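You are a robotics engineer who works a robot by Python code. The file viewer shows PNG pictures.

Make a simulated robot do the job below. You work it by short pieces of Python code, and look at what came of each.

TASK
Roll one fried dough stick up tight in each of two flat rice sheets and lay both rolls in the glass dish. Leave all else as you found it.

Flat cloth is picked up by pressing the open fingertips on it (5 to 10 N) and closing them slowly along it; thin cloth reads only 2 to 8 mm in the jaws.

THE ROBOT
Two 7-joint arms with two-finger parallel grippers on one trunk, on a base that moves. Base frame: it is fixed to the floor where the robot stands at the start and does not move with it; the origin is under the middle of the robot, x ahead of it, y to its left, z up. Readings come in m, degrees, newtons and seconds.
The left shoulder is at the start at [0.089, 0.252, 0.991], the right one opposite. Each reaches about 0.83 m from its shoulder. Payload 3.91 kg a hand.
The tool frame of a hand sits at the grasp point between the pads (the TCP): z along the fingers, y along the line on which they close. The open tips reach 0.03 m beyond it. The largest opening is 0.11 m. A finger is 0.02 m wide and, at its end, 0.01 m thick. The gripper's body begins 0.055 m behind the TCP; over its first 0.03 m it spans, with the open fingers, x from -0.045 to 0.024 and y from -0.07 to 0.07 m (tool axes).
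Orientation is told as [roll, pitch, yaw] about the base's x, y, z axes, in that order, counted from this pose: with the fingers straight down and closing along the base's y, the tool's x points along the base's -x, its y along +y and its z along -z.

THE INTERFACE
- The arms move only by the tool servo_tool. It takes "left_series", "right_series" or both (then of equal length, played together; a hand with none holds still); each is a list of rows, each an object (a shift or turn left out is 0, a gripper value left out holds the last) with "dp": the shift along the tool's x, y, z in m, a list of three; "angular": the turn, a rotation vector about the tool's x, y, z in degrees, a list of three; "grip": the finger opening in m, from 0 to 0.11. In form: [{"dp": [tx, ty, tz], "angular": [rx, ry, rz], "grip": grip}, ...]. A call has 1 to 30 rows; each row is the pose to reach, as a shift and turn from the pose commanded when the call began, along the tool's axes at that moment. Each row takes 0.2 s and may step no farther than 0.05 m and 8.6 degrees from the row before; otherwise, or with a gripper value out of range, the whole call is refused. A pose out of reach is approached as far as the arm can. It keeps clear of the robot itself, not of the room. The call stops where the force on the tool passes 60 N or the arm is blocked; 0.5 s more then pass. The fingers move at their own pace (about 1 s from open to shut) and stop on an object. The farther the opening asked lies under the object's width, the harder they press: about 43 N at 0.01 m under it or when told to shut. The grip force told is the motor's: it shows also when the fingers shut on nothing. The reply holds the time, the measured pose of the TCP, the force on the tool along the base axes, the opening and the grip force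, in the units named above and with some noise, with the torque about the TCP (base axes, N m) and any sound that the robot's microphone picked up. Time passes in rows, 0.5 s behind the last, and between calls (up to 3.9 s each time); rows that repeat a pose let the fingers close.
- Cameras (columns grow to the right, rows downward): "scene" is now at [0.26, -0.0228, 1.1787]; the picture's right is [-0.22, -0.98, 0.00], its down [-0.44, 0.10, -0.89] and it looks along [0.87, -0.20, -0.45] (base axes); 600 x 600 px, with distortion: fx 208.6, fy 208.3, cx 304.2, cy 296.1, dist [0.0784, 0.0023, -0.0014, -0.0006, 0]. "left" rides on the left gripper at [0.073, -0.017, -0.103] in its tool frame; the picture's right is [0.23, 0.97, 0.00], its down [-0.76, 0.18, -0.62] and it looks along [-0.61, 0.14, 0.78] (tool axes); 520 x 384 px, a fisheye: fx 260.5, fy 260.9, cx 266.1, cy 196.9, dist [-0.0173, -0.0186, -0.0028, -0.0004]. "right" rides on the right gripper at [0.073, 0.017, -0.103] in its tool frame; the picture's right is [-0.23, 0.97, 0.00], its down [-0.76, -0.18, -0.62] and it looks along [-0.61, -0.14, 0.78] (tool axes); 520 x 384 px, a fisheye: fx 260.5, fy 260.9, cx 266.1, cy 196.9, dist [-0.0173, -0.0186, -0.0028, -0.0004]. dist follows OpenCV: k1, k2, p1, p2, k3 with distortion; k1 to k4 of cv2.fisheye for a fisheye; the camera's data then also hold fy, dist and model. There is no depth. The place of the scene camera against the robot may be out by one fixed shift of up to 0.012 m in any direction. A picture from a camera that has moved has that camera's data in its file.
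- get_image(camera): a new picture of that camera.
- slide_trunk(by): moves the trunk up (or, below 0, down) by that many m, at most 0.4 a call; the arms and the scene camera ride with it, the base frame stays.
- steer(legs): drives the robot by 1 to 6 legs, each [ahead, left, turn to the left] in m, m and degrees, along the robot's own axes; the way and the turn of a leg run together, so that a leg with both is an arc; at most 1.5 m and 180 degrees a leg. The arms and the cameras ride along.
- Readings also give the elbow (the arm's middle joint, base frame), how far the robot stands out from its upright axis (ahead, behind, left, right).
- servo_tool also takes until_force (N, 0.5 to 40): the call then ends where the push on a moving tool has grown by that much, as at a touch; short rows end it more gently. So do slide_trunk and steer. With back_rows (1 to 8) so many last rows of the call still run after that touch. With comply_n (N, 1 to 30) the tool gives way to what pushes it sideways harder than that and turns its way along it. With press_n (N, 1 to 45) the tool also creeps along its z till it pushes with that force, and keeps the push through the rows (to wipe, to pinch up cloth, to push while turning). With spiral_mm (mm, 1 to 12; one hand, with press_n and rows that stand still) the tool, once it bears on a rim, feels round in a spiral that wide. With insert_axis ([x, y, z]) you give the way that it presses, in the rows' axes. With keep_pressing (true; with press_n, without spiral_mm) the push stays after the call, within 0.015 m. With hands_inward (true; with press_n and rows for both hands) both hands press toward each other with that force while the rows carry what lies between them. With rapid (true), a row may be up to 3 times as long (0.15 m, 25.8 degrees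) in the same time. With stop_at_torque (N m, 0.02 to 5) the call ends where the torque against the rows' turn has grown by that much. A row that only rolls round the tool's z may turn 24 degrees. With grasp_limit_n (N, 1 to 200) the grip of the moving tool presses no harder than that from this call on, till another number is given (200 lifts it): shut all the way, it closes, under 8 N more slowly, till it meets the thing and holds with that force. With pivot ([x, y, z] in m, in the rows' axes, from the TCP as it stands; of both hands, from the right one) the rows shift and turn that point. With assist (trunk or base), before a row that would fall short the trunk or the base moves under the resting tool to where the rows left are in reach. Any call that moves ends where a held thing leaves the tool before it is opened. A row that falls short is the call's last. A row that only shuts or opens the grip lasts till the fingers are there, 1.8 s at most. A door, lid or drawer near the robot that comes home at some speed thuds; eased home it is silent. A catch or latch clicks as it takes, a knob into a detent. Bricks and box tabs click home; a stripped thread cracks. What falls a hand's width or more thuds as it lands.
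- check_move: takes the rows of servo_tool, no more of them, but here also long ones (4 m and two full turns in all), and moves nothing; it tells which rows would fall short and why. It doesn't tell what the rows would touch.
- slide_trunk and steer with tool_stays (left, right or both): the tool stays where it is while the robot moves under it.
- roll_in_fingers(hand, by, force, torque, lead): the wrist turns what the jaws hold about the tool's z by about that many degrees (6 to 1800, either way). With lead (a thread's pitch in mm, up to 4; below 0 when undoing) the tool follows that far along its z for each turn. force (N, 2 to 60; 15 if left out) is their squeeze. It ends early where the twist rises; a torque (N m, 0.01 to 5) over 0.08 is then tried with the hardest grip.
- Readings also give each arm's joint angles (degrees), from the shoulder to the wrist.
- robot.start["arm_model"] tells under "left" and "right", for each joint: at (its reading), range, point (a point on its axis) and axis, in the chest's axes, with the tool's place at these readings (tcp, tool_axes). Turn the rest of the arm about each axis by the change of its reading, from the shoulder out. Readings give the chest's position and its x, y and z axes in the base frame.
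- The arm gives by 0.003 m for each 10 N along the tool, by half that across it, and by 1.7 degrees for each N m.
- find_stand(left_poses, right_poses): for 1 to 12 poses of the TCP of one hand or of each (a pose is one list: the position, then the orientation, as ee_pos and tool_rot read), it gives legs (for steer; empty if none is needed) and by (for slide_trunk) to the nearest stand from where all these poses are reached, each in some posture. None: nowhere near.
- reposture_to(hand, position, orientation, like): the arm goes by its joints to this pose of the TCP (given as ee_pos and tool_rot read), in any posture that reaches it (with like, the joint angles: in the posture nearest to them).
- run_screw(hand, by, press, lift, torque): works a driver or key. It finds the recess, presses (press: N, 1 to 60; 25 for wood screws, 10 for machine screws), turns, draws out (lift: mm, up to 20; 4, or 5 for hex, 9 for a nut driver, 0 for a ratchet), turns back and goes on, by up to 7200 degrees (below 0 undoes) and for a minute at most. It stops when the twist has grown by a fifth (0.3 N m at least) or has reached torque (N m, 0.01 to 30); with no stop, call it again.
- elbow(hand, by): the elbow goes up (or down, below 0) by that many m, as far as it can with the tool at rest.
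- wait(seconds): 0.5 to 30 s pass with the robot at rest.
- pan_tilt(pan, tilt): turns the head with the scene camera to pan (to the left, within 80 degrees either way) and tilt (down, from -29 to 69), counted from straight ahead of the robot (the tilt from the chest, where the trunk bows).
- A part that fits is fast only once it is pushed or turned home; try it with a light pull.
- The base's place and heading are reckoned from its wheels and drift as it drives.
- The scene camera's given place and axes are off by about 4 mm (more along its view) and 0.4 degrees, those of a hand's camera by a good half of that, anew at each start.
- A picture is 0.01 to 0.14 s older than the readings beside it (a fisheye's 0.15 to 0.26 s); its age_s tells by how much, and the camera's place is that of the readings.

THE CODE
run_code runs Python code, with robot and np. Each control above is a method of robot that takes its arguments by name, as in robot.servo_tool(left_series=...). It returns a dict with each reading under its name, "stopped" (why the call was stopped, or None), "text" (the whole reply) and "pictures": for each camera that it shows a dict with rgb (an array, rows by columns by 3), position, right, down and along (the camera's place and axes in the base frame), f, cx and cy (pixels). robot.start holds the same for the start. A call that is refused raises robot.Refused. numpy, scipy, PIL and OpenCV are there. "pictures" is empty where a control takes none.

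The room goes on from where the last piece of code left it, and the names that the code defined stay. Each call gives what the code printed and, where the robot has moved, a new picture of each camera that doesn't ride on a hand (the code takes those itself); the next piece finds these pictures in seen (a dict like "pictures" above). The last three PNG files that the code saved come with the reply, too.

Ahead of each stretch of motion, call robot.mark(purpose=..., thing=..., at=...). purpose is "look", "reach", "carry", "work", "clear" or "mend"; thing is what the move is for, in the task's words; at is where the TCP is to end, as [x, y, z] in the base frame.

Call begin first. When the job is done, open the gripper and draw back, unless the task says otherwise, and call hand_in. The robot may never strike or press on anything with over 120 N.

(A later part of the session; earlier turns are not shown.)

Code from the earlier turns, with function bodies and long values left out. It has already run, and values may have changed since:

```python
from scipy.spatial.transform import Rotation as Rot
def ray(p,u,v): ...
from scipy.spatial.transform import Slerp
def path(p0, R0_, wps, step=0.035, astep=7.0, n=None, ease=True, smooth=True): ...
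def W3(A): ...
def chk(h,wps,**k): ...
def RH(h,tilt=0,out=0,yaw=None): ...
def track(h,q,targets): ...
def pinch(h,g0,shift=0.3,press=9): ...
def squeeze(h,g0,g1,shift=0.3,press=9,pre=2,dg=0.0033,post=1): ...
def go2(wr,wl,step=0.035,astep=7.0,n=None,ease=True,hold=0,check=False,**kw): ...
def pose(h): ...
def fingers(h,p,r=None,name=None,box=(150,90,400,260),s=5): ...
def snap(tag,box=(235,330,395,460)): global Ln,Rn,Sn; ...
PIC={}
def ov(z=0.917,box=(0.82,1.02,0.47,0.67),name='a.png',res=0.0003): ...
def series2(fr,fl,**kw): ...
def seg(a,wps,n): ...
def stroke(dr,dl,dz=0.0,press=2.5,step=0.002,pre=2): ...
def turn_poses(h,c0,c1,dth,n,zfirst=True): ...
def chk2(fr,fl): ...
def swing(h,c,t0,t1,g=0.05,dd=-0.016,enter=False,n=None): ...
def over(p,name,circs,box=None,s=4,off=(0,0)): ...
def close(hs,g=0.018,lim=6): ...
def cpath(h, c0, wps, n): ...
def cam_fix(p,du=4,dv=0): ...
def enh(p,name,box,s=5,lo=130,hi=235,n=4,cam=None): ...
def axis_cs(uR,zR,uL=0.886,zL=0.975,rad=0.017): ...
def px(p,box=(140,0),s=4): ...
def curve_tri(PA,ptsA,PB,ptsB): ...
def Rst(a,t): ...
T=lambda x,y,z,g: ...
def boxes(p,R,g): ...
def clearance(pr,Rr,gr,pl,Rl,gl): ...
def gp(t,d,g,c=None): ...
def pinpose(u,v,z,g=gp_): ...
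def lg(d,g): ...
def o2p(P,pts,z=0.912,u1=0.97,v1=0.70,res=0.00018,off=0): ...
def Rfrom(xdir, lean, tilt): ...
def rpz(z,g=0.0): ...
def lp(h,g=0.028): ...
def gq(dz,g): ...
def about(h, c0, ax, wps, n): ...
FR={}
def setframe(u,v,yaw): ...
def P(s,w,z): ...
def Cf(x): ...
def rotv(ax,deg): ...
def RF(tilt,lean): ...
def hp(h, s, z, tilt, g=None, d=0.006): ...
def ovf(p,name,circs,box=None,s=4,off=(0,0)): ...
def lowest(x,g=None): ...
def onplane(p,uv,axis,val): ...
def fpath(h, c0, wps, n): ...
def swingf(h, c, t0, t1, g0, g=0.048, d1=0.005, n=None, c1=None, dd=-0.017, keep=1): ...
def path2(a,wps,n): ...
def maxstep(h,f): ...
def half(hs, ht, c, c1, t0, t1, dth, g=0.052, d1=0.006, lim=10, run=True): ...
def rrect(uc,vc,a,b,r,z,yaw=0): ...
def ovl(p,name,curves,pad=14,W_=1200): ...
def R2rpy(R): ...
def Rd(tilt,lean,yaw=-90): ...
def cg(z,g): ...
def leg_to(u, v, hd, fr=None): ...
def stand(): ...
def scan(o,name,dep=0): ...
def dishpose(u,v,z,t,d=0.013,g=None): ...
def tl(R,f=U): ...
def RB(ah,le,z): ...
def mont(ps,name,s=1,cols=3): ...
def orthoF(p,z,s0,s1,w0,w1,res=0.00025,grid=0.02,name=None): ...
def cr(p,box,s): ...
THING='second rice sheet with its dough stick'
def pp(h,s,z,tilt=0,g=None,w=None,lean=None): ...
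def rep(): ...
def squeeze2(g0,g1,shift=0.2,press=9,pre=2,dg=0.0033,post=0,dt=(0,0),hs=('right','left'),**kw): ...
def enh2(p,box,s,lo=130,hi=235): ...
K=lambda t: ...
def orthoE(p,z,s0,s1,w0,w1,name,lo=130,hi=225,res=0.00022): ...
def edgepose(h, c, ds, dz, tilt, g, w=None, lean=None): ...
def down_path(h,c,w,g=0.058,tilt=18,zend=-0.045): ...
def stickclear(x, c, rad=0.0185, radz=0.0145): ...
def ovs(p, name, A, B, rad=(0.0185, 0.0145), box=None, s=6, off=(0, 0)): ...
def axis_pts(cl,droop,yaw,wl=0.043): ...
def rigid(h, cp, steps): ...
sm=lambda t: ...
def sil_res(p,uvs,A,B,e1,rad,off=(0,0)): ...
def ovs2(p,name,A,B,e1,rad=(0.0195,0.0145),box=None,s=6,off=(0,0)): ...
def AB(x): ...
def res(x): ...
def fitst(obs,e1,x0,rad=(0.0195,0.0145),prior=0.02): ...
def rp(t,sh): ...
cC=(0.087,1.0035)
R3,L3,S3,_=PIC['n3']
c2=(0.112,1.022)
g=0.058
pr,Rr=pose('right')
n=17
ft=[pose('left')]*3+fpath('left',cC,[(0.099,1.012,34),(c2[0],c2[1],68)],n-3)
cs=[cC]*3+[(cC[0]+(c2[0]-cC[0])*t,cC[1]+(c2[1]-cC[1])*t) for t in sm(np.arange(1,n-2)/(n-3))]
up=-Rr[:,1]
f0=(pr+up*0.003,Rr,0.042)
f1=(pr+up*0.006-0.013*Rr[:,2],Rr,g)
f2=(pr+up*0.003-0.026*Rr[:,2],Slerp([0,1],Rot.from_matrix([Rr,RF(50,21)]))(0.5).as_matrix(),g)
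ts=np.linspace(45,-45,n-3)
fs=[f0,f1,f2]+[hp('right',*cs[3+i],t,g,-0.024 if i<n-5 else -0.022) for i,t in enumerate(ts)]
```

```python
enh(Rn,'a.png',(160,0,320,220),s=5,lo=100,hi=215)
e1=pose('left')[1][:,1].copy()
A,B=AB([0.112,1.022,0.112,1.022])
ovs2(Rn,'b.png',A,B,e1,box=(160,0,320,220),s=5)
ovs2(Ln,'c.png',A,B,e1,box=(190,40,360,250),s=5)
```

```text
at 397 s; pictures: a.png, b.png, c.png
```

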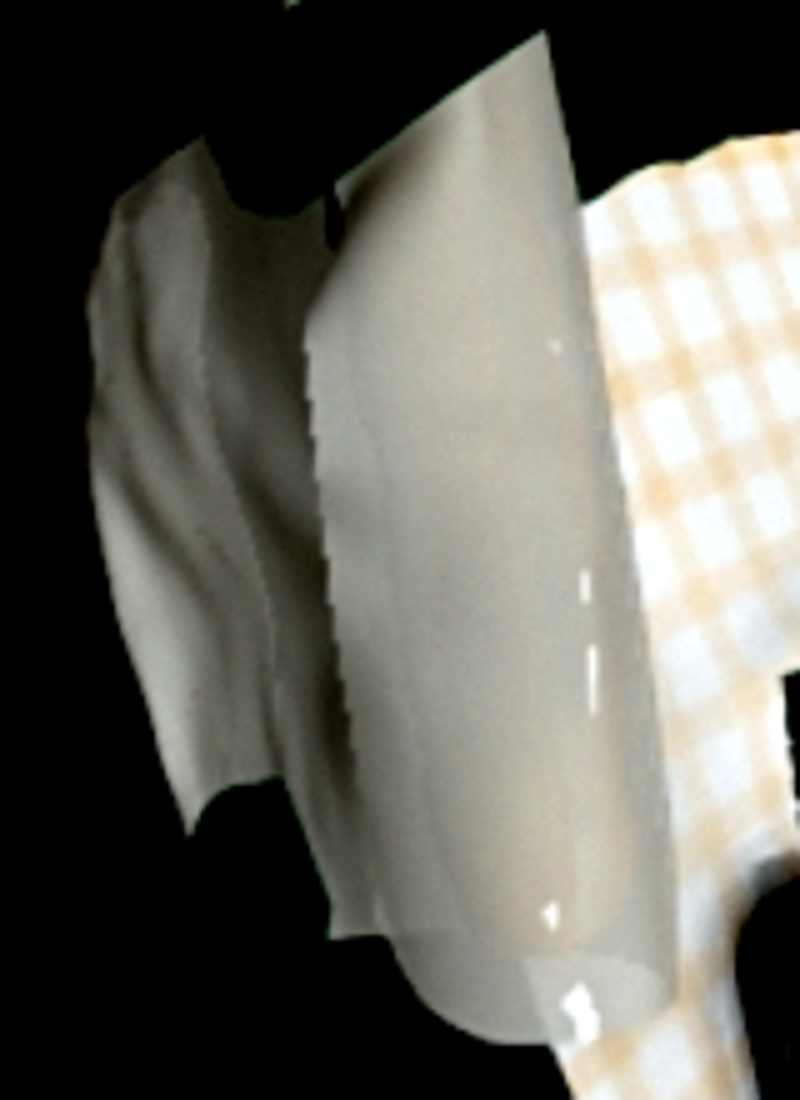

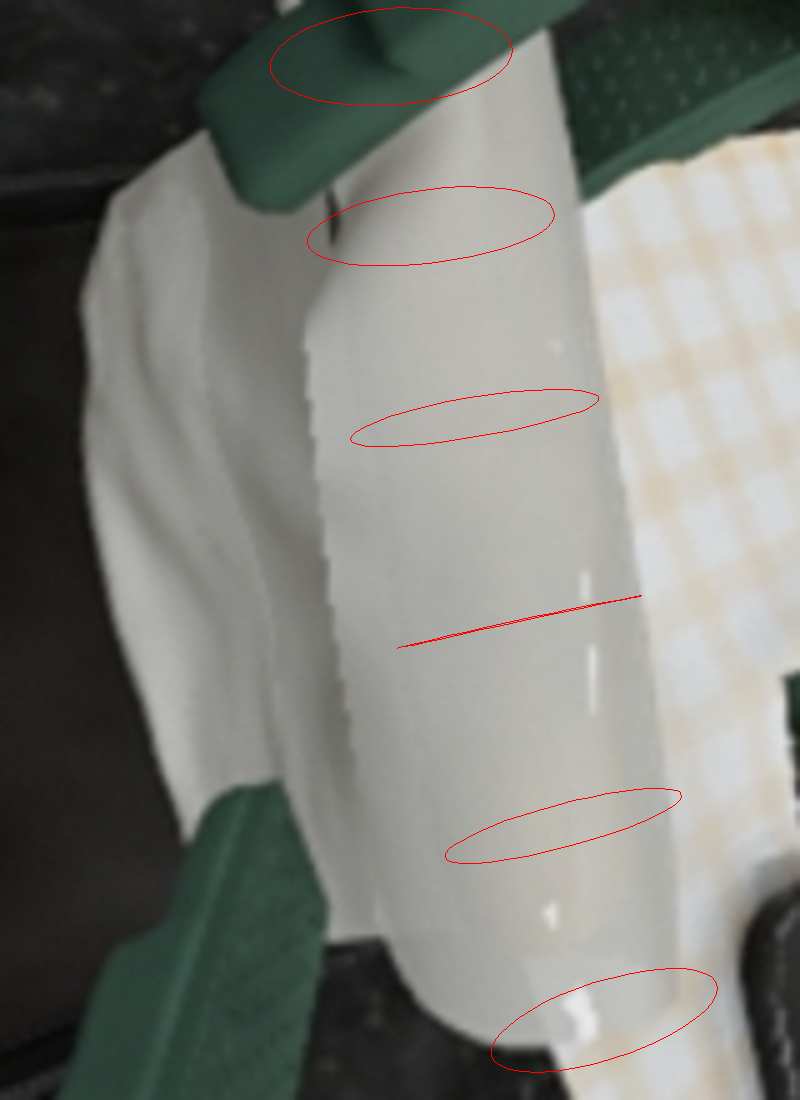

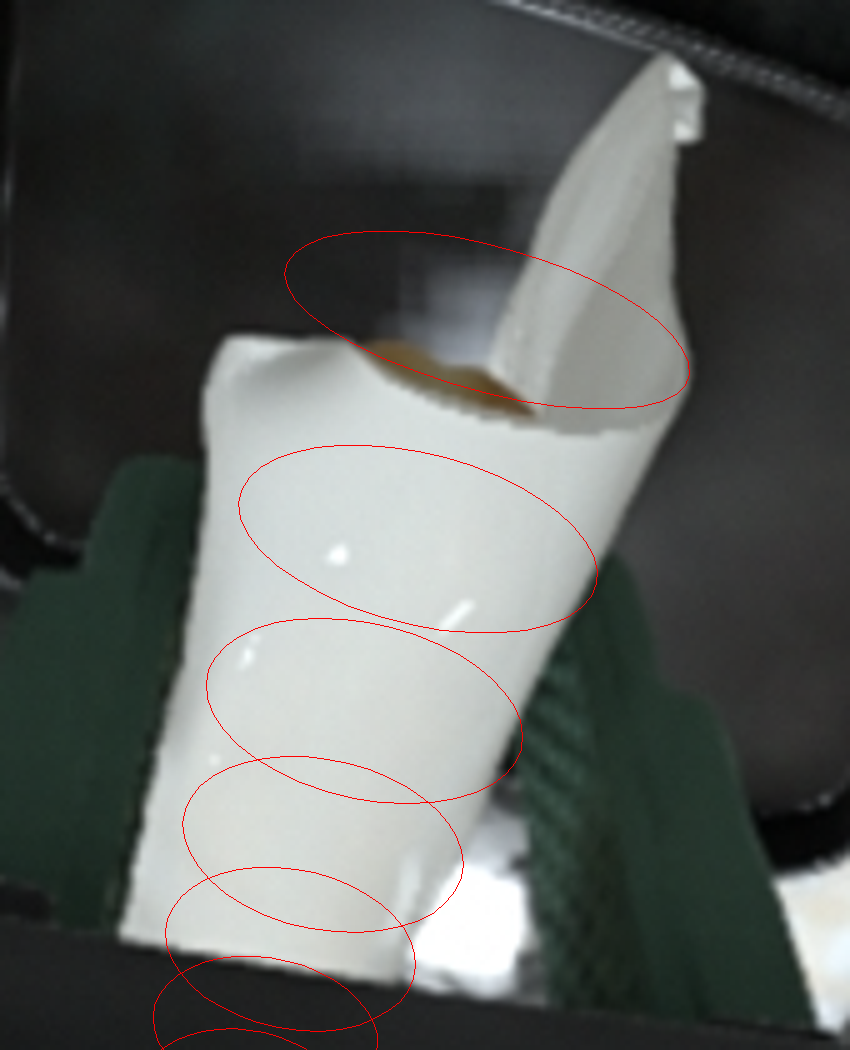

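```python
x=fitst([(Rn,[(160+545/5,35/5),(160+582/5,200/5),(160+615/5,420/5),(160+650/5,640/5),(160+675/5,820/5),(160+680/5,950/5)],(0,0),1),(Sn,[(235+350/8,305+146/8),(235+290/8,305+141/8),(235+150/8,305+128/8)],(0,-2.5),0.5),(Ln,[(190+660/5,40+430/5),(190+560/5,40+640/5),(190+470/5,40+830/5),(190+405/5,40+980/5)],(0,0),1)],e1,[0.112,1.022,0.112,1.022])
def edge_on_s(p,uvs,ss,off=(0,0)):
    for uv in uvs: print(np.round(uv,1),[onplane(p,(uv[0]-off[0],uv[1]-off[1]),'s',s_)[1:].tolist() for s_ in ss])
ss=(0.084,0.09,0.096)
print('R');edge_on_s(Rn,[(160+a/5,b/5) for a,b in [(335,200),(305,340),(320,480),(335,620),(355,780),(385,930)]],ss)
print('S');edge_on_s(Sn,[(235+a/8,305+b/8) for a,b in [(125,265),(200,278),(325,283),(380,305),(470,335),(590,365),(750,395)]],ss,(0,-2.5))
print('L');edge_on_s(Ln,[(190+a/5,40+b/5) for a,b in [(228,337),(205,420),(190,650),(150,800),(120,930)]],ss)
enh(Sn,'a.png',(240,312,340,385),s=12,lo=120,hi=215)
```

```text
[0.1108 1.029  0.1109 1.0221] [ 0.2  0.9  0.3  0.5  0.5 -1.1 -0.5 -0.8 -1.3  0.3 -0.2 -0.4  0.3 -0.
  0.1 -0.   0. ]
R
[227.  40.] [[0.0233, 1.041], [0.027, 1.0326], [0.0307, 1.0242]]
[221.  68.] [[0.01, 1.0294], [0.0127, 1.0201], [0.0154, 1.0109]]
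[224.  96.] [[-0.0065, 1.0261], [-0.005, 1.0166], [-0.0035, 1.0071]]
[227. 124.] [[-0.023, 1.0226], [-0.0227, 1.0128], [-0.0224, 1.0031]]
[231. 156.] [[-0.0425, 1.0187], [-0.0436, 1.0086], [-0.0448, 0.9986]]
[237. 186.] [[-0.0618, 1.0172], [-0.0644, 1.007], [-0.067, 0.9969]]
S
[250.6 338.1] [[0.0661, 1.0351], [0.0689, 1.0284], [0.0718, 1.0217]]
[260.  339.8] [[0.0502, 1.0326], [0.0527, 1.0258], [0.0552, 1.019]]
[275.6 340.4] [[0.0232, 1.0336], [0.025, 1.0269], [0.0268, 1.0201]]
[282.5 343.1] [[0.0118, 1.028], [0.0133, 1.0211], [0.0148, 1.0142]]
[293.8 346.9] [[-0.0074, 1.0205], [-0.0063, 1.0135], [-0.0053, 1.0064]]
[308.8 350.6] [[-0.0333, 1.0138], [-0.0329, 1.0065], [-0.0326, 0.9993]]
[328.8 354.4] [[-0.068, 1.0081], [-0.0685, 1.0008], [-0.069, 0.9934]]
L
[235.6 107.4] [[0.0632, 1.0116], [0.0749, 1.0294], [0.0865, 1.0473]]
[231. 124.] [[0.0534, 1.0145], [0.0665, 1.0319], [0.0797, 1.0494]]
[228. 170.] [[0.0074, 1.0056], [0.0275, 1.0243], [0.0475, 1.0431]]
[220. 200.] [[-0.018, 1.0141], [0.0059, 1.0315], [0.0298, 1.049]]
[214. 226.] [[-0.0454, 1.0212], [-0.0174, 1.0376], [0.0106, 1.054]]
at 397 s; pictures: a.png
```

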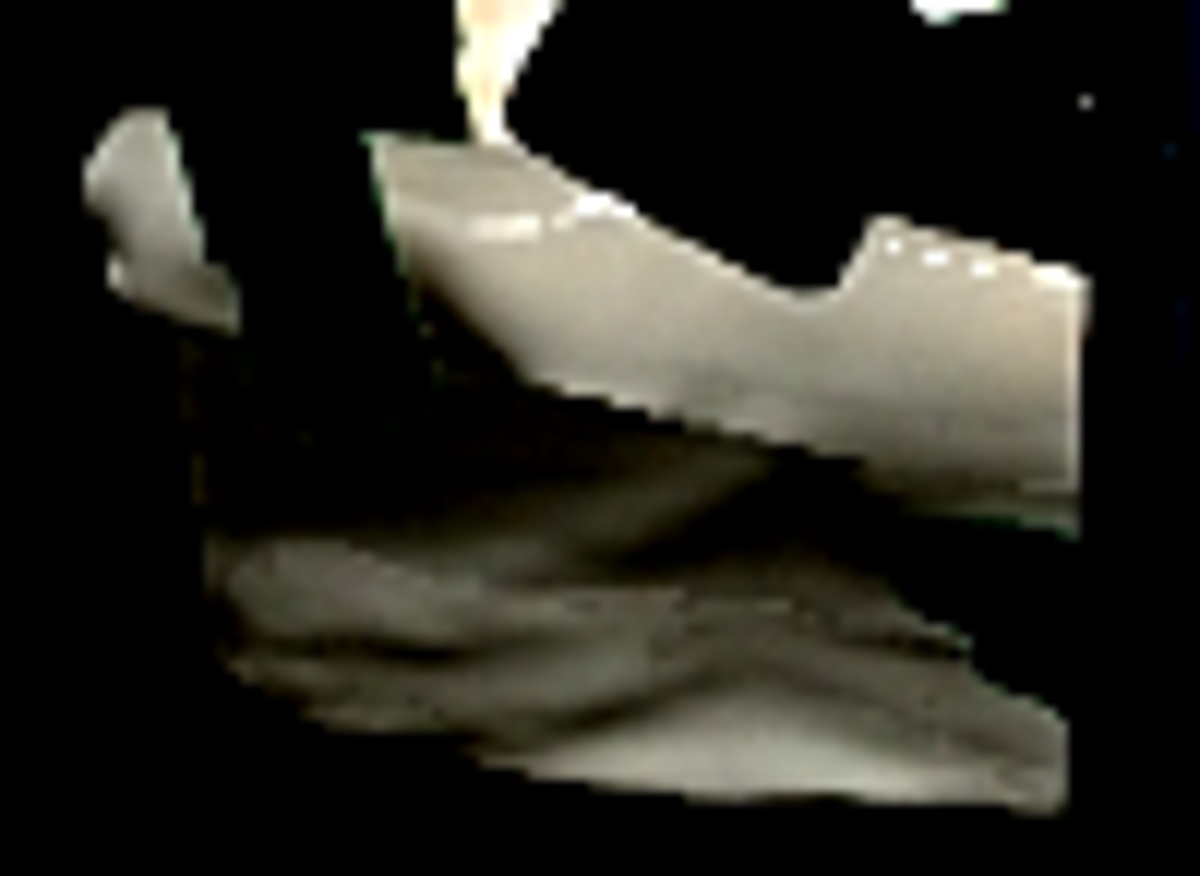

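```python
def tri(obs):
    A_=np.zeros((3,3));b_=np.zeros(3);L=[]
    for p,uv in obs:
        o,d=ray(p,*uv);d=d/np.linalg.norm(d);M=np.eye(3)-np.outer(d,d);A_+=M;b_+=M@o;L.append((o,M))
    X=np.linalg.solve(A_,b_);return Cf(X),[round(float(np.linalg.norm(M@(X-o)))*1000,1) for o,M in L]
print('hem left corner',tri([(Ln,(323.5,50.5)),(Sn,(235+178/8,305+497/8+2.5)),(Rn,(160+112/5,200/5))]))
print('flap left corner',tri([(Ln,(235.3,107)),(Sn,(240+112/12,312+275/12+2.5))]))
for uv in [(190+688/5,40+370/5),(190+672/5,40+250/5),(190+580/5,40+432/5)]:
    print([onplane(Ln,uv,'w',w_).tolist() for w_ in (0.073,0.083)])
for uv in [(235+155/8,305+290/8+2.5),(235+165/8,305+400/8+2.5),(235+97/8,305+185/8+2.5)]:
    print([onplane(Sn,uv,'s',s_).tolist() for s_ in (0.105,0.12,0.13)])
for uv in [(160+332/5,938/5),(160+385/5,935/5),(160+520/5,1045/5),(160+678/5,1000/5)]:
    print('R',[onplane(Rn,uv,'s',s_).tolist() for s_ in (0.09,0.105,0.12,0.13)])
for uv in [(160+85/5,310/5),(160+90/5,470/5),(160+120/5,630/5),(160+188/5,835/5)]:
    print('Rhem',[onplane(Rn,uv,'s',s_).tolist() for s_ in (0.11,0.12,0.13)])
```

```text
hem left corner (array([0.117 , 0.0819, 0.9106]), [3.2, 2.6, 3.5])
flap left corner (array([0.092 , 0.0739, 1.0314]), [2.7, 2.7])
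[[0.1325, 0.073, 0.9991], [0.1312, 0.083, 1.0185]]
[[0.1264, 0.073, 0.968], [0.126, 0.083, 0.992]]
[[0.1239, 0.073, 1.0204], [0.1238, 0.083, 1.0367]]
[[0.105, 0.0701, 1.0038], [0.12, 0.0769, 0.9866], [0.13, 0.0814, 0.9751]]
[[0.105, 0.0728, 0.9643], [0.12, 0.0798, 0.9448], [0.13, 0.0844, 0.9319]]
[[0.105, 0.0787, 1.0369], [0.12, 0.086, 1.0216], [0.13, 0.0909, 1.0114]]
R [[0.09, -0.0665, 0.9918], [0.105, -0.0733, 0.9638], [0.12, -0.0802, 0.9358], [0.13, -0.0847, 0.9171]]
R [[0.09, -0.0651, 1.0067], [0.105, -0.0717, 0.9812], [0.12, -0.0783, 0.9558], [0.13, -0.0827, 0.9389]]
R [[0.09, -0.0777, 1.0317], [0.105, -0.0865, 1.0105], [0.12, -0.0953, 0.9894], [0.13, -0.1011, 0.9753]]
R [[0.09, -0.0688, 1.061], [0.105, -0.076, 1.0449], [0.12, -0.0832, 1.0288], [0.13, -0.088, 1.018]]
Rhem [[0.11, 0.0569, 0.9112], [0.12, 0.0647, 0.8885], [0.13, 0.0725, 0.8659]]
Rhem [[0.11, 0.0248, 0.8974], [0.12, 0.0296, 0.8734], [0.13, 0.0344, 0.8495]]
Rhem [[0.11, -0.0104, 0.8945], [0.12, -0.0089, 0.8702], [0.13, -0.0074, 0.846]]
Rhem [[0.11, -0.0561, 0.9036], [0.12, -0.0588, 0.8802], [0.13, -0.0616, 0.8567]]
at 397 s; pictures: none, as the robot has not moved
```

```python
cD=(0.111,1.025);cE=(0.13,1.04);cF=(0.06,0.935)
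n=10
fl=fpath('left',cD,[(0.12,1.035,-22),(cE[0],cE[1],-51)],n)
pr,Rr=pose('right')
fr=path(pr,Rr,[pp('right',0.094,1.066,-33,0.058,w=-0.055,lean=21),pp('right',0.135,1.095,-8,0.04,w=-0.045,lean=14)],n=n)
cs=[(cD[0]+(cE[0]-cD[0])*t,cD[1]+(cE[1]-cD[1])*t) for t in sm(np.arange(1,n+1)/n)]
print([float(clearance(*fr[i],*fl[i][:2],0.038)[0]) for i in range(n)],maxstep('right',fr),maxstep('left',fl))
print([stickclear(x,cs[i],0.0195,0.0195) for i,x in enumerate(fr)])
chk2(fr,fl)
# look ahead: reach of the low poses
fl2=fpath('left',cD,[(cE[0],cE[1],-51),(cF[0],cF[1],-51)],12);print(lowest(fl2[-1],0.038));chk2(None,fl2)
for x_ in [pp('right',0.13,0.907,0,0.02,w=-0.008,lean=3),pp('right',0.16,0.907,0,0.08,w=-0.008,lean=3),hp('right',0.06,0.93,-40,0.056,-0.02)]:
    print(clearance(*x_,*fl2[-1][:2],0.038),lowest(x_));chk('right',[x_])
```

```text
[0.0576, 0.0565, 0.0478, 0.043, 0.0397, 0.0368, 0.0306, 0.0249, 0.024, 0.0387] [0.012 5.034] [3.000e-03 6.293e+00]
[0.0156, 0.0186, 0.0243, 0.0269, 0.0306, 0.0334, 0.0347, 0.0339, 0.0331, 0.0324]
every row is in reach
(0.9081, 0.9502)
every row is in reach
(np.float64(0.0006), 1, 0) (0.9065, 0.9895)
right hand would fall short: row 8 (row 8: the arm would meet the other arm; short by 0.011 m and 4.0 degrees; the last pose is in reach with the trunk moved by -0.05 m; with assist the robot looks for a place from which the rows are in reach)
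(np.float64(0.0276), 0, 0) (0.9065, 0.9895)
right hand would fall short: row 8 (row 8: the arm would meet the other arm; short by 0.014 m and 4.0 degrees; the last pose is in reach with the trunk moved by -0.05 m; with assist the robot looks for a place from which the rows are in reach)
(np.float64(0.0318), 2, 1) (0.9181, 0.9488)
every row is in reach
at 397 s; pictures: scene
```

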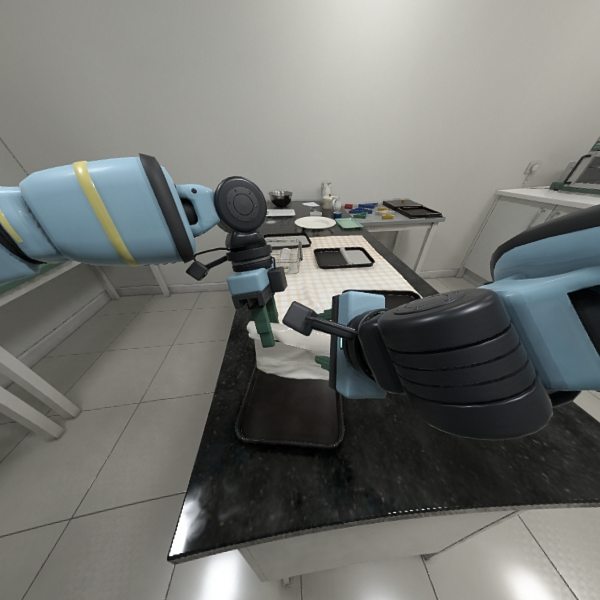

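```python
robot.mark(purpose='work',thing=THING+' (lay the tail out to flatten its fold)',at=fl[-1][0].tolist())
series2(fr,fl);rep();snap('n6',box=(235,295,395,425))
```

```text
t 400.4 stop=None
 right uvz [1.0864 0.754  1.124 ] rot [8.3, 14.0, -178.9] F(uvz) [0.8 0.3 0. ] T [0.03 0.   0.03] gap 0.0425 gf 0.1 q [147.4, 22.8, -95.8, 93.9, -67.1, 78.2, -15.0]
 left uvz [1.1868 0.7409 1.0559] rot [35.4, -9.3, 171.7] F(uvz) [-0.1 -0.3 -0.2] T [ 0.01 -0.06  0.02] gap 0.0381 gf 10.0 q [145.1, 34.5, -103.2, 120.5, 76.8, -63.6, -7.0]
  | left joints allow a turn about the tool's z of: [170.0, -180.0]
  | right joints allow a turn about the tool's z of: [200.0, -160.0]
  | stops so far: 1
right tip [ 0.134  -0.0454  1.0952] (-8, 14, 0) F [-0.5  0.7  0. ] T [-0.01  0.03  0.03] gap 0.0425 gf 0.1
left tip [0.1363 0.0419 1.0318] (-35, -12, -1) F [ 0.3  0.  -0.2] T [0.06 0.02 0.02] gap 0.0381 gf 10.0
at 402 s; pictures: scene, a.png, b.png, c.png
```

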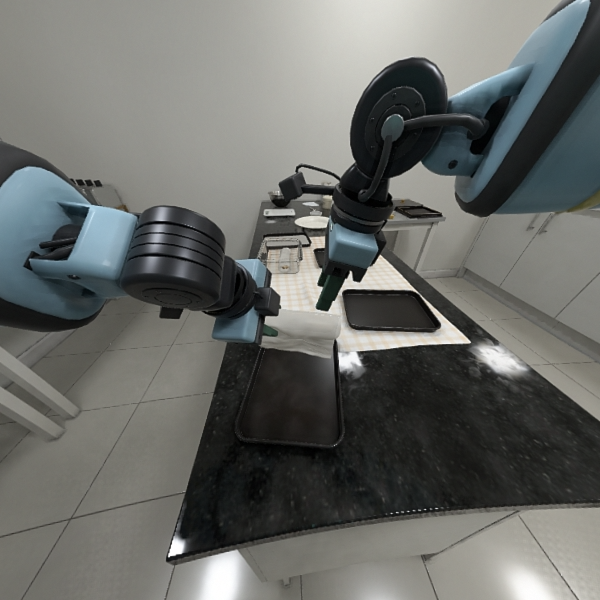

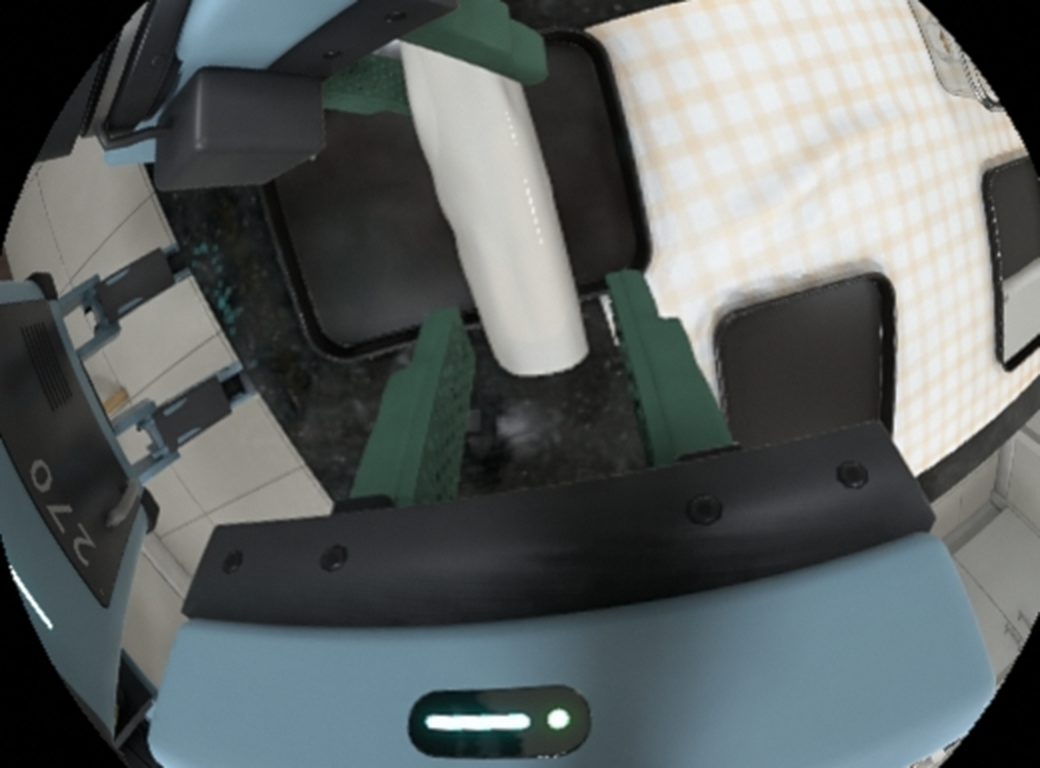

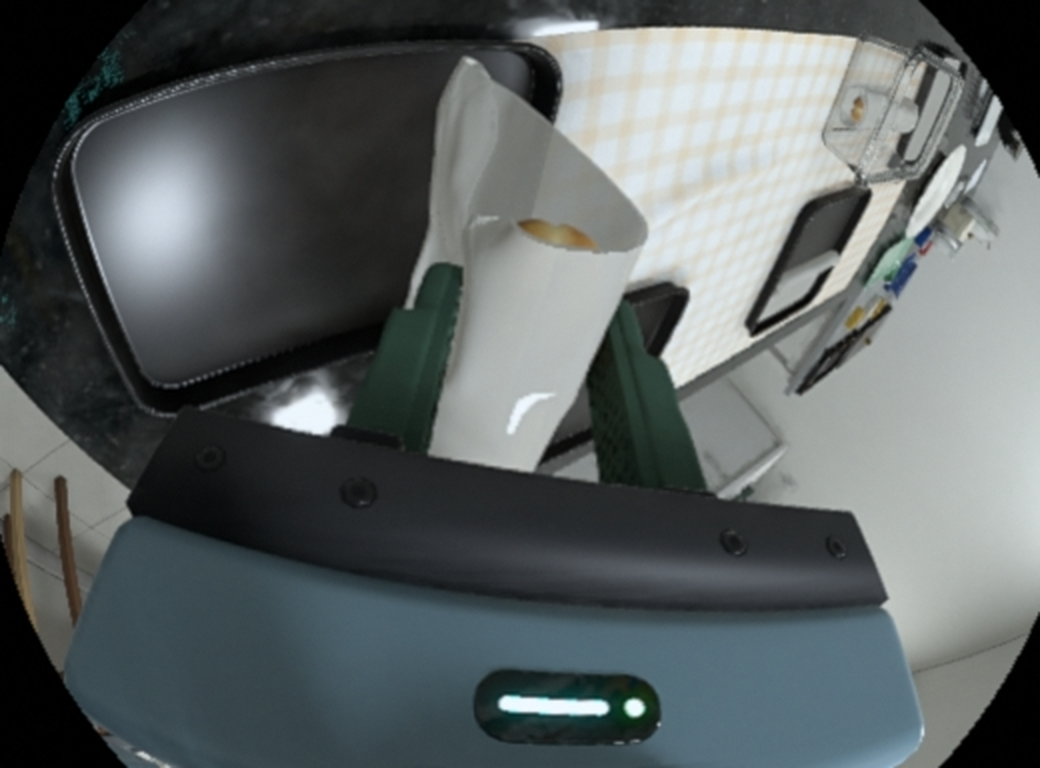

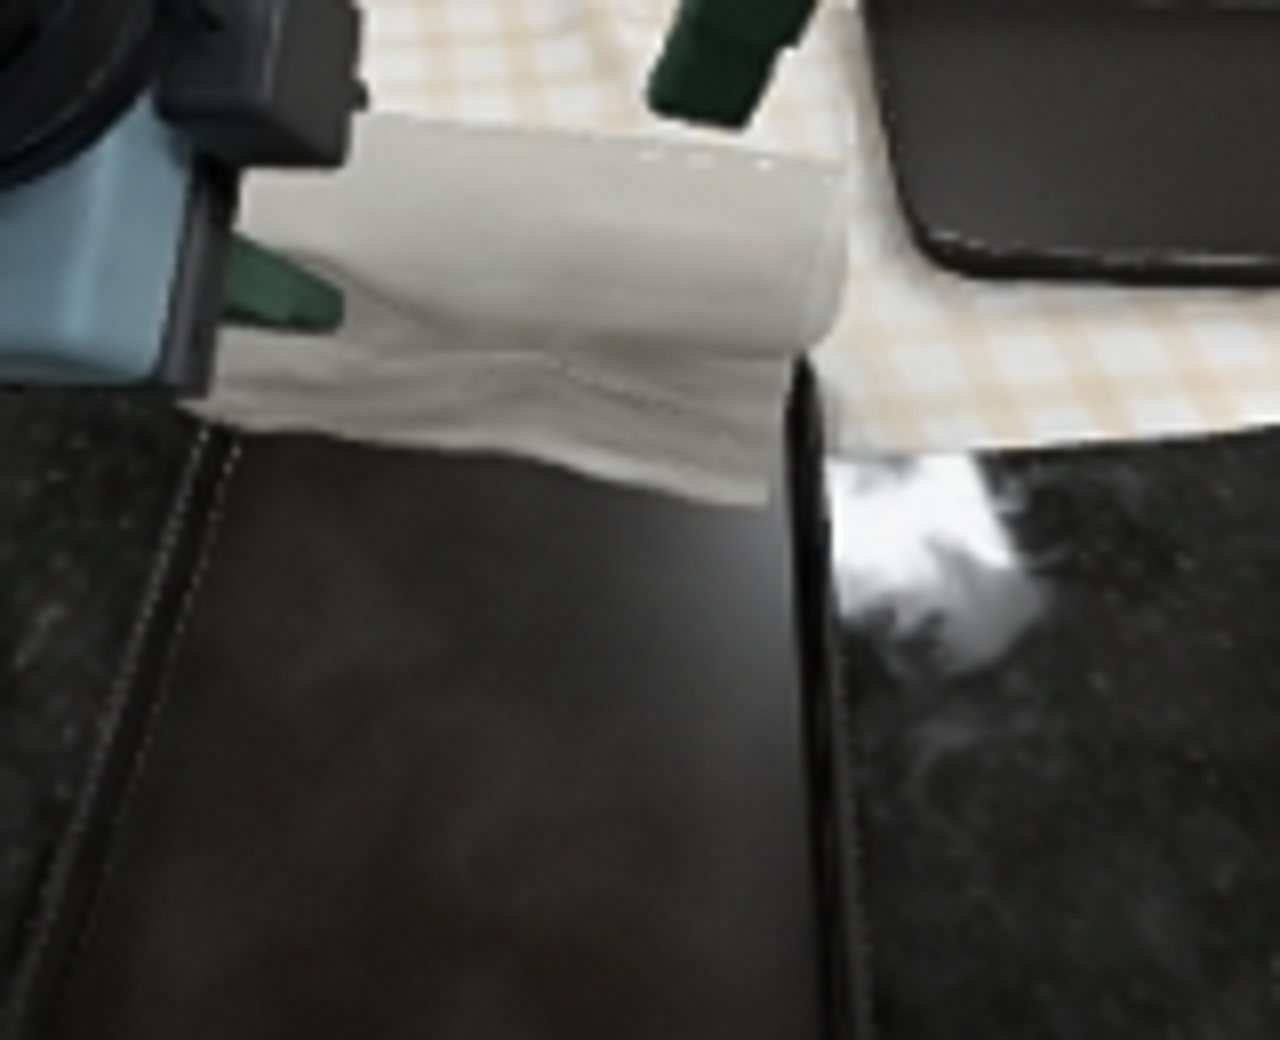

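```python
print('hem left corner',tri([(Ln,(234,29)),(Sn,(235+180/8,295+403/8+2.5))]))
for uv in [(234,29),(245,40),(260,52),(280,67),(300,86),(318,104),(324,117)]: print(uv,onplane(Ln,uv,'w',0.081))
for uv in [(235+768/8,295+503/8+2.5),(235+785/8,295+360/8+2.5),(235+520/8,295+455/8+2.5)]:
    print([onplane(Sn,uv,'s',s_).tolist() for s_ in (0.13,0.14,0.15,0.16)])
for uv in [(217.5,40),(215,80),(212,125),(205,150)]:
    print('L hem',[onplane(Ln,uv,'z',z_).tolist() for z_ in (0.93,0.945)])
e1=pose('left')[1][:,1].copy()
x=fitst([(Rn,[(260,42),(275,92),(288,148),(293.5,175),(248,175),(235,140)],(0,0),1),(Sn,[(235+370/8,295+113/8),(235+600/8,295+140/8),(235+840/8,295+162/8)],(0,-2.5),0.5),(Ln,[(320,125),(295,185),(270,230)],(0,0),1)],e1,[0.13,1.04,0.13,1.035])
```

```text
hem left corner (array([0.1576, 0.0876, 0.9305]), [0.8, 0.8])
(234, 29) [0.1701 0.081  0.9089]
(245, 40) [0.1636 0.081  0.9419]
(260, 52) [0.1611 0.081  0.9692]
(280, 67) [0.1603 0.081  0.9953]
(300, 86) [0.157  0.081  1.0204]
(318, 104) [0.1545 0.081  1.0391]
(324, 117) [0.1491 0.081  1.0498]
[[0.13, -0.0771, 0.9401], [0.14, -0.0781, 0.9275], [0.15, -0.0791, 0.9148], [0.16, -0.0802, 0.9021]]
[[0.13, -0.0774, 0.9936], [0.14, -0.0785, 0.9828], [0.15, -0.0795, 0.9721], [0.16, -0.0805, 0.9613]]
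[[0.13, -0.0123, 0.9513], [0.14, -0.0111, 0.939], [0.15, -0.0098, 0.9267], [0.16, -0.0086, 0.9145]]
L hem [[0.1459, 0.0775, 0.93], [0.1388, 0.0826, 0.945]]
L hem [[0.1488, 0.0397, 0.93], [0.1415, 0.0478, 0.945]]
L hem [[0.151, -0.01, 0.93], [0.1436, 0.0022, 0.945]]
L hem [[0.1456, -0.0411, 0.93], [0.1386, -0.0264, 0.945]]
[0.1323 1.0378 0.1344 1.0331] [-0.   1.5  1.4  1.1  0.6  2.8 -0.3 -1.1 -1.2 -0.8  1.2 -0.1  0.  -0.
  0.1 -0. ]
at 402 s; pictures: none, as the robot has not moved
```

```python
cE=(0.131,1.039);n=18
fl=fpath('left',cE,[(0.152,1.027,0,-0.003),(0.150,1.016,0,-0.004),(0.128,1.008,0,-0.004),(0.103,0.996,0,-0.004),(0.082,0.978,0,-0.004),(0.067,0.957,0,-0.004),(0.06,0.936,0,-0.004)],n)
print([Cf(x[0]+0.021*x[1][:,2])[[0,2]].tolist() for x in fl])
pr,Rr=pose('right')
ww=path(pr,Rr,[pp('right',0.148,1.085,-4,0.03,w=-0.04,lean=12),pp('right',0.15,1.03,0,0.022,w=-0.03,lean=9),pp('right',0.142,0.965,0,0.022,w=-0.022,lean=7)],n=n-6)
fr=[(pr,Rr,0.0425)]*6+ww
print([float(clearance(*fr[i],*fl[i][:2],0.038)[0]) for i in range(n)],maxstep('right',fr),maxstep('left',fl),lowest(fl[-1],0.038))
print([Cf(x[0]+0.03*x[1][:,2])[[0,2]].tolist() for x in fr])
chk2(fr,fl)
```

```text
[[0.1408, 1.0371], [0.148, 1.0337], [0.1519, 1.029], [0.1517, 1.0216], [0.1489, 1.0145], [0.1398, 1.0112], [0.1283, 1.008], [0.1181, 1.0037], [0.108, 0.9988], [0.0986, 0.9929], [0.0901, 0.9858], [0.0826, 0.9784], [0.0762, 0.971], [0.0709, 0.9636], [0.067, 0.9564], [0.0641, 0.9495], [0.0619, 0.9428], [0.0603, 0.936]]
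[0.0319, 0.0288, 0.0286, 0.0331, 0.0398, 0.0466, 0.0449, 0.0432, 0.0412, 0.0412, 0.0434, 0.04, 0.035, 0.0305, 0.0268, 0.024, 0.0221, 0.0206] [0.018 1.825] [0.012 0.   ] (0.9106, 0.9532)
[[0.134, 1.0952], [0.134, 1.0952], [0.134, 1.0952], [0.134, 1.0952], [0.134, 1.0952], [0.134, 1.0952], [0.1405, 1.0924], [0.1463, 1.0882], [0.1487, 1.0817], [0.1501, 1.0704], [0.1507, 1.0545], [0.1504, 1.0367], [0.1495, 1.0206], [0.1484, 1.0058], [0.1469, 0.9928], [0.1453, 0.982], [0.1437, 0.9729], [0.142, 0.965]]
every row is in reach
at 402 s; pictures: scene
```

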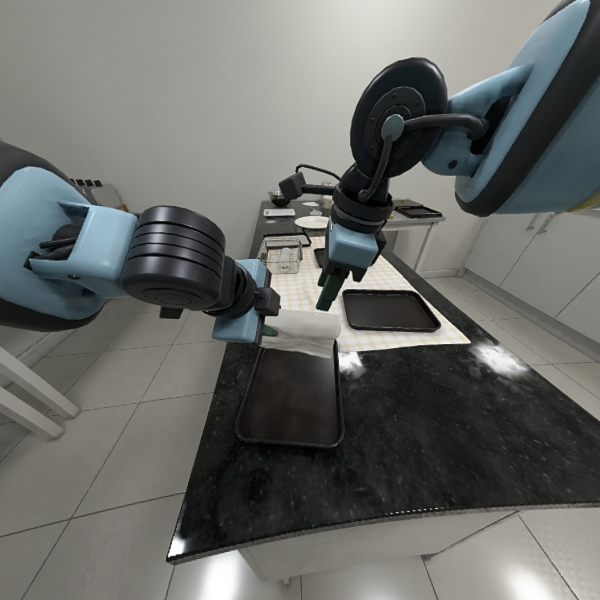

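```python
robot.mark(purpose='work',thing=THING+' (lay the tail out to flatten its fold)',at=fl[-1][0].tolist())
series2(fr[:10],fl[:10]);rep();snap('n7',box=(235,305,395,435))
```

```text
t 404.5 stop=None
 right uvz [1.093  0.7292 1.0988] rot [2.5, 11.0, 179.4] F(uvz) [0.2 0.2 0.4] T [-0.   -0.02 -0.02] gap 0.0236 gf 0.1 q [143.5, 17.6, -97.0, 84.2, -65.0, 82.1, -19.2]
 left uvz [1.189  0.7719 1.0102] rot [35.4, -9.4, 171.7] F(uvz) [-0.7 -1.2 -0.8] T [-0.01 -0.06  0.01] gap 0.0381 gf 9.7 q [142.0, 34.4, -106.3, 128.4, 67.4, -63.7, 3.0]
  | left joints allow a turn about the tool's z of: [190.0, -200.0]
  | right joints allow a turn about the tool's z of: [210.0, -150.0]
  | stops so far: 1
right tip [ 0.1538 -0.0349  1.0694] (-2, 11, 0) F [-0.2  0.2  0.4] T [ 0.02  0.   -0.02] gap 0.0236 gf 0.1
left tip [0.1057 0.0368 0.9861] (-35, -12, -1) F [ 1.3 -0.4 -0.8] T [0.06 0.   0.01] gap 0.0381 gf 9.7
at 405 s; pictures: scene, a.png, b.png, c.png
```

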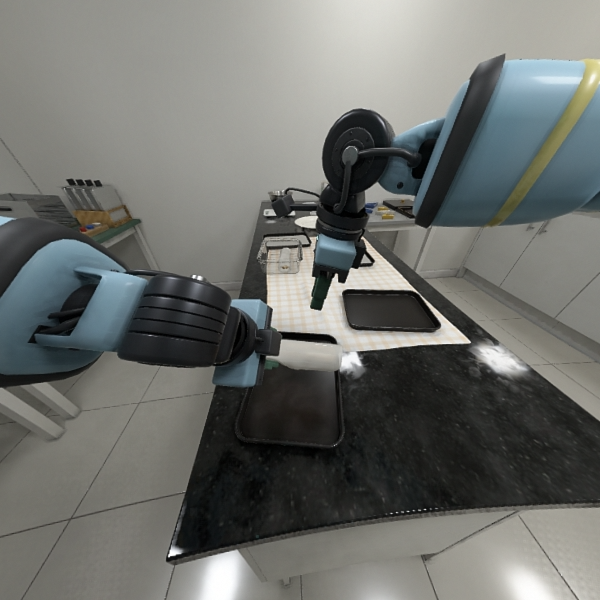

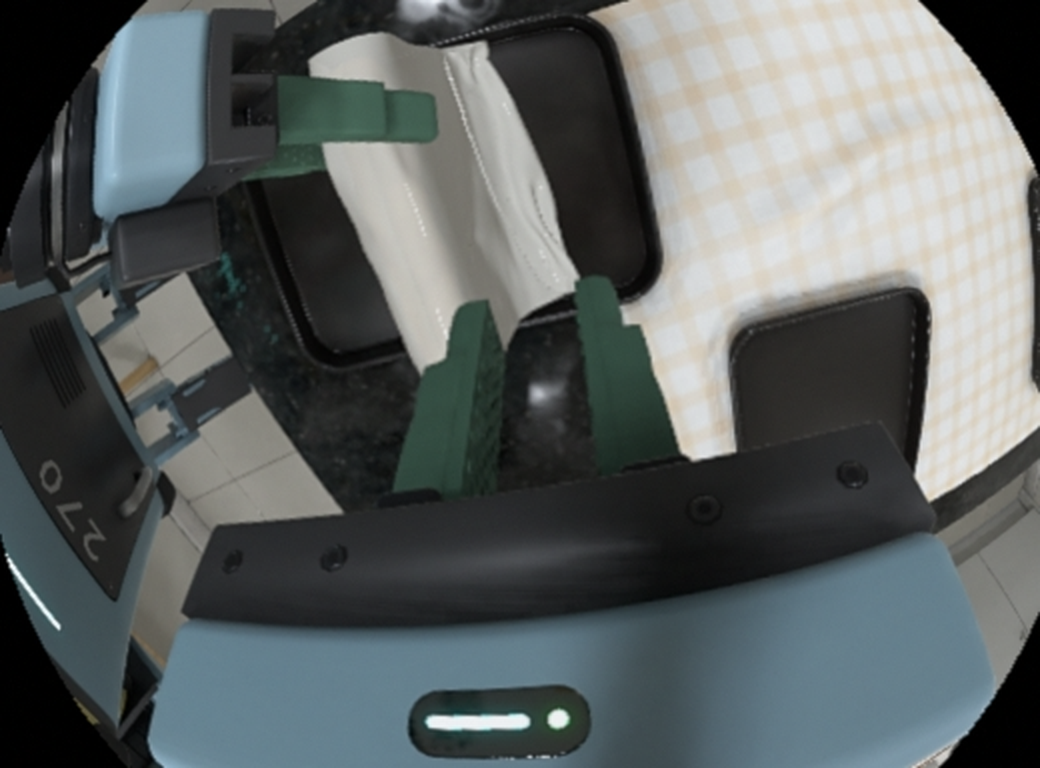

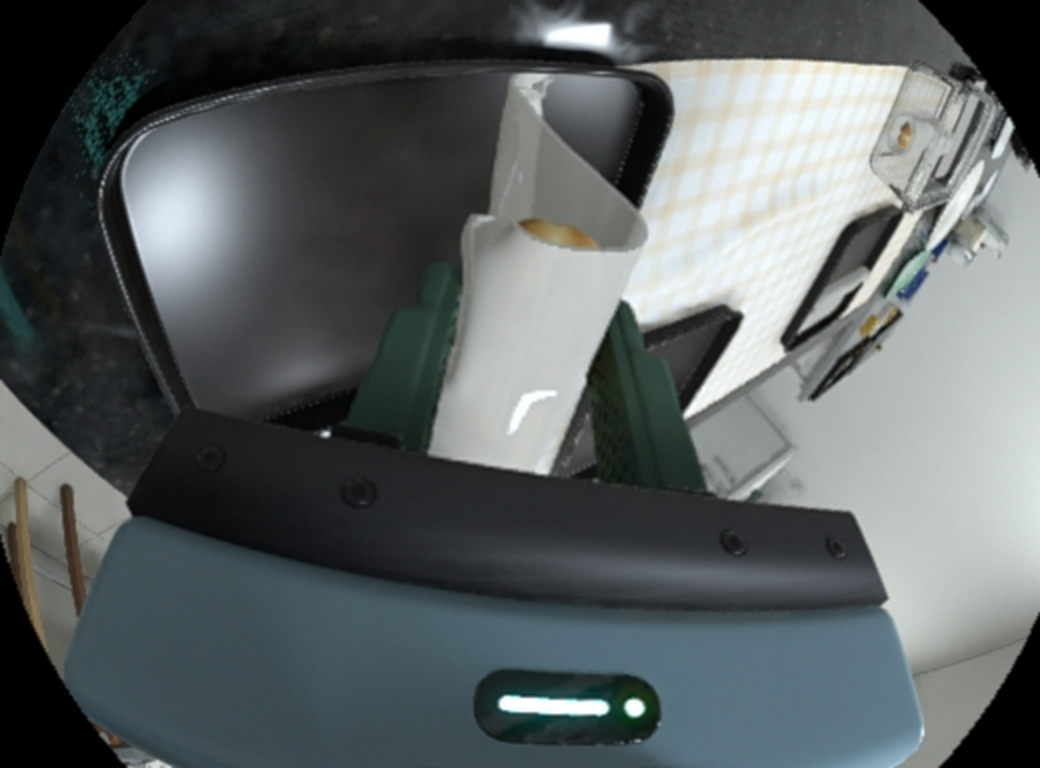

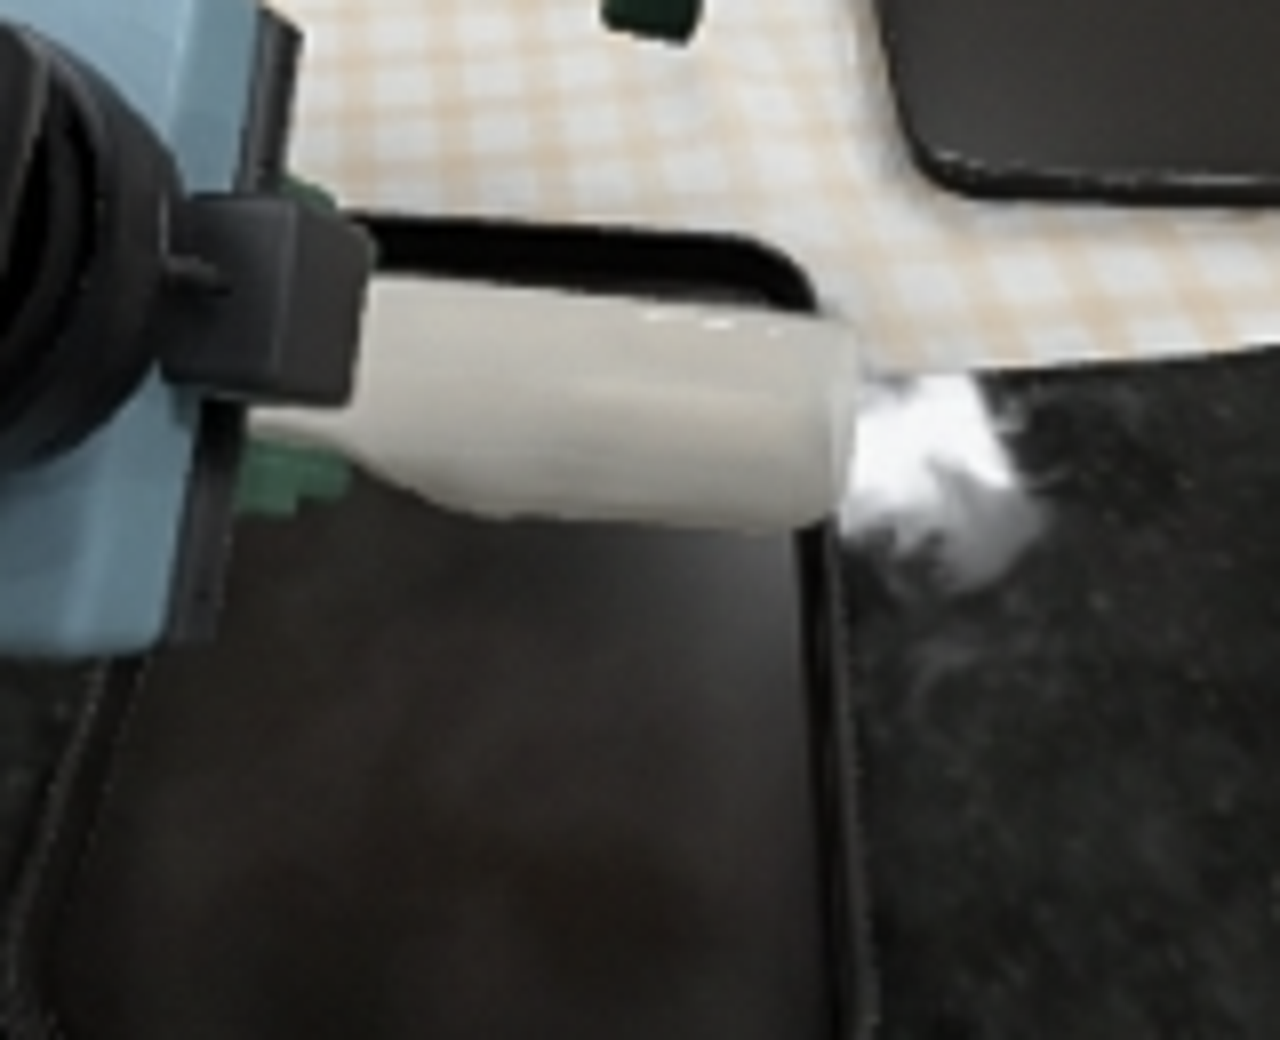

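```python
series2(fr[10:],fl[10:]);rep();snap('n8',box=(215,320,375,450))
orthoE(Rn,0.908,0.03,0.24,-0.1,0.1,'b.png',lo=120,hi=225)
```

```text
t 407.0 stop=None
 right uvz [1.1084 0.7385 0.9962] rot [0.2, 7.1, 178.5] F(uvz) [-0.2 -0.3 -0.3] T [0.   0.02 0.01] gap 0.0235 gf 0.0 q [136.9, 14.6, -104.0, 88.2, -69.9, 75.0, -14.6]
 left uvz [1.1989 0.8114 0.9516] rot [35.4, -9.4, 171.7] F(uvz) [-1.   0.4 -0.6] T [ 0.02 -0.    0.01] gap 0.0381 gf 10.2 q [136.1, 33.8, -111.1, 136.8, 53.8, -66.2, 14.7]
  | left joints allow a turn about the tool's z of: [220.0, -200.0]
  | right joints allow a turn about the tool's z of: [210.0, -160.0]
  | stops so far: 1
right tip [ 0.14   -0.024   0.9664] (0, 7, 0) F [ 0.3 -0.1 -0.3] T [-0.02 -0.    0.01] gap 0.0235 gf 0.0
left tip [0.0649 0.0375 0.9275] (-35, -12, -1) F [-0.2 -1.1 -0.6] T [-0.    0.02  0.01] gap 0.0381 gf 10.2
at 407 s; pictures: scene, a.png, c.png, b.png
```

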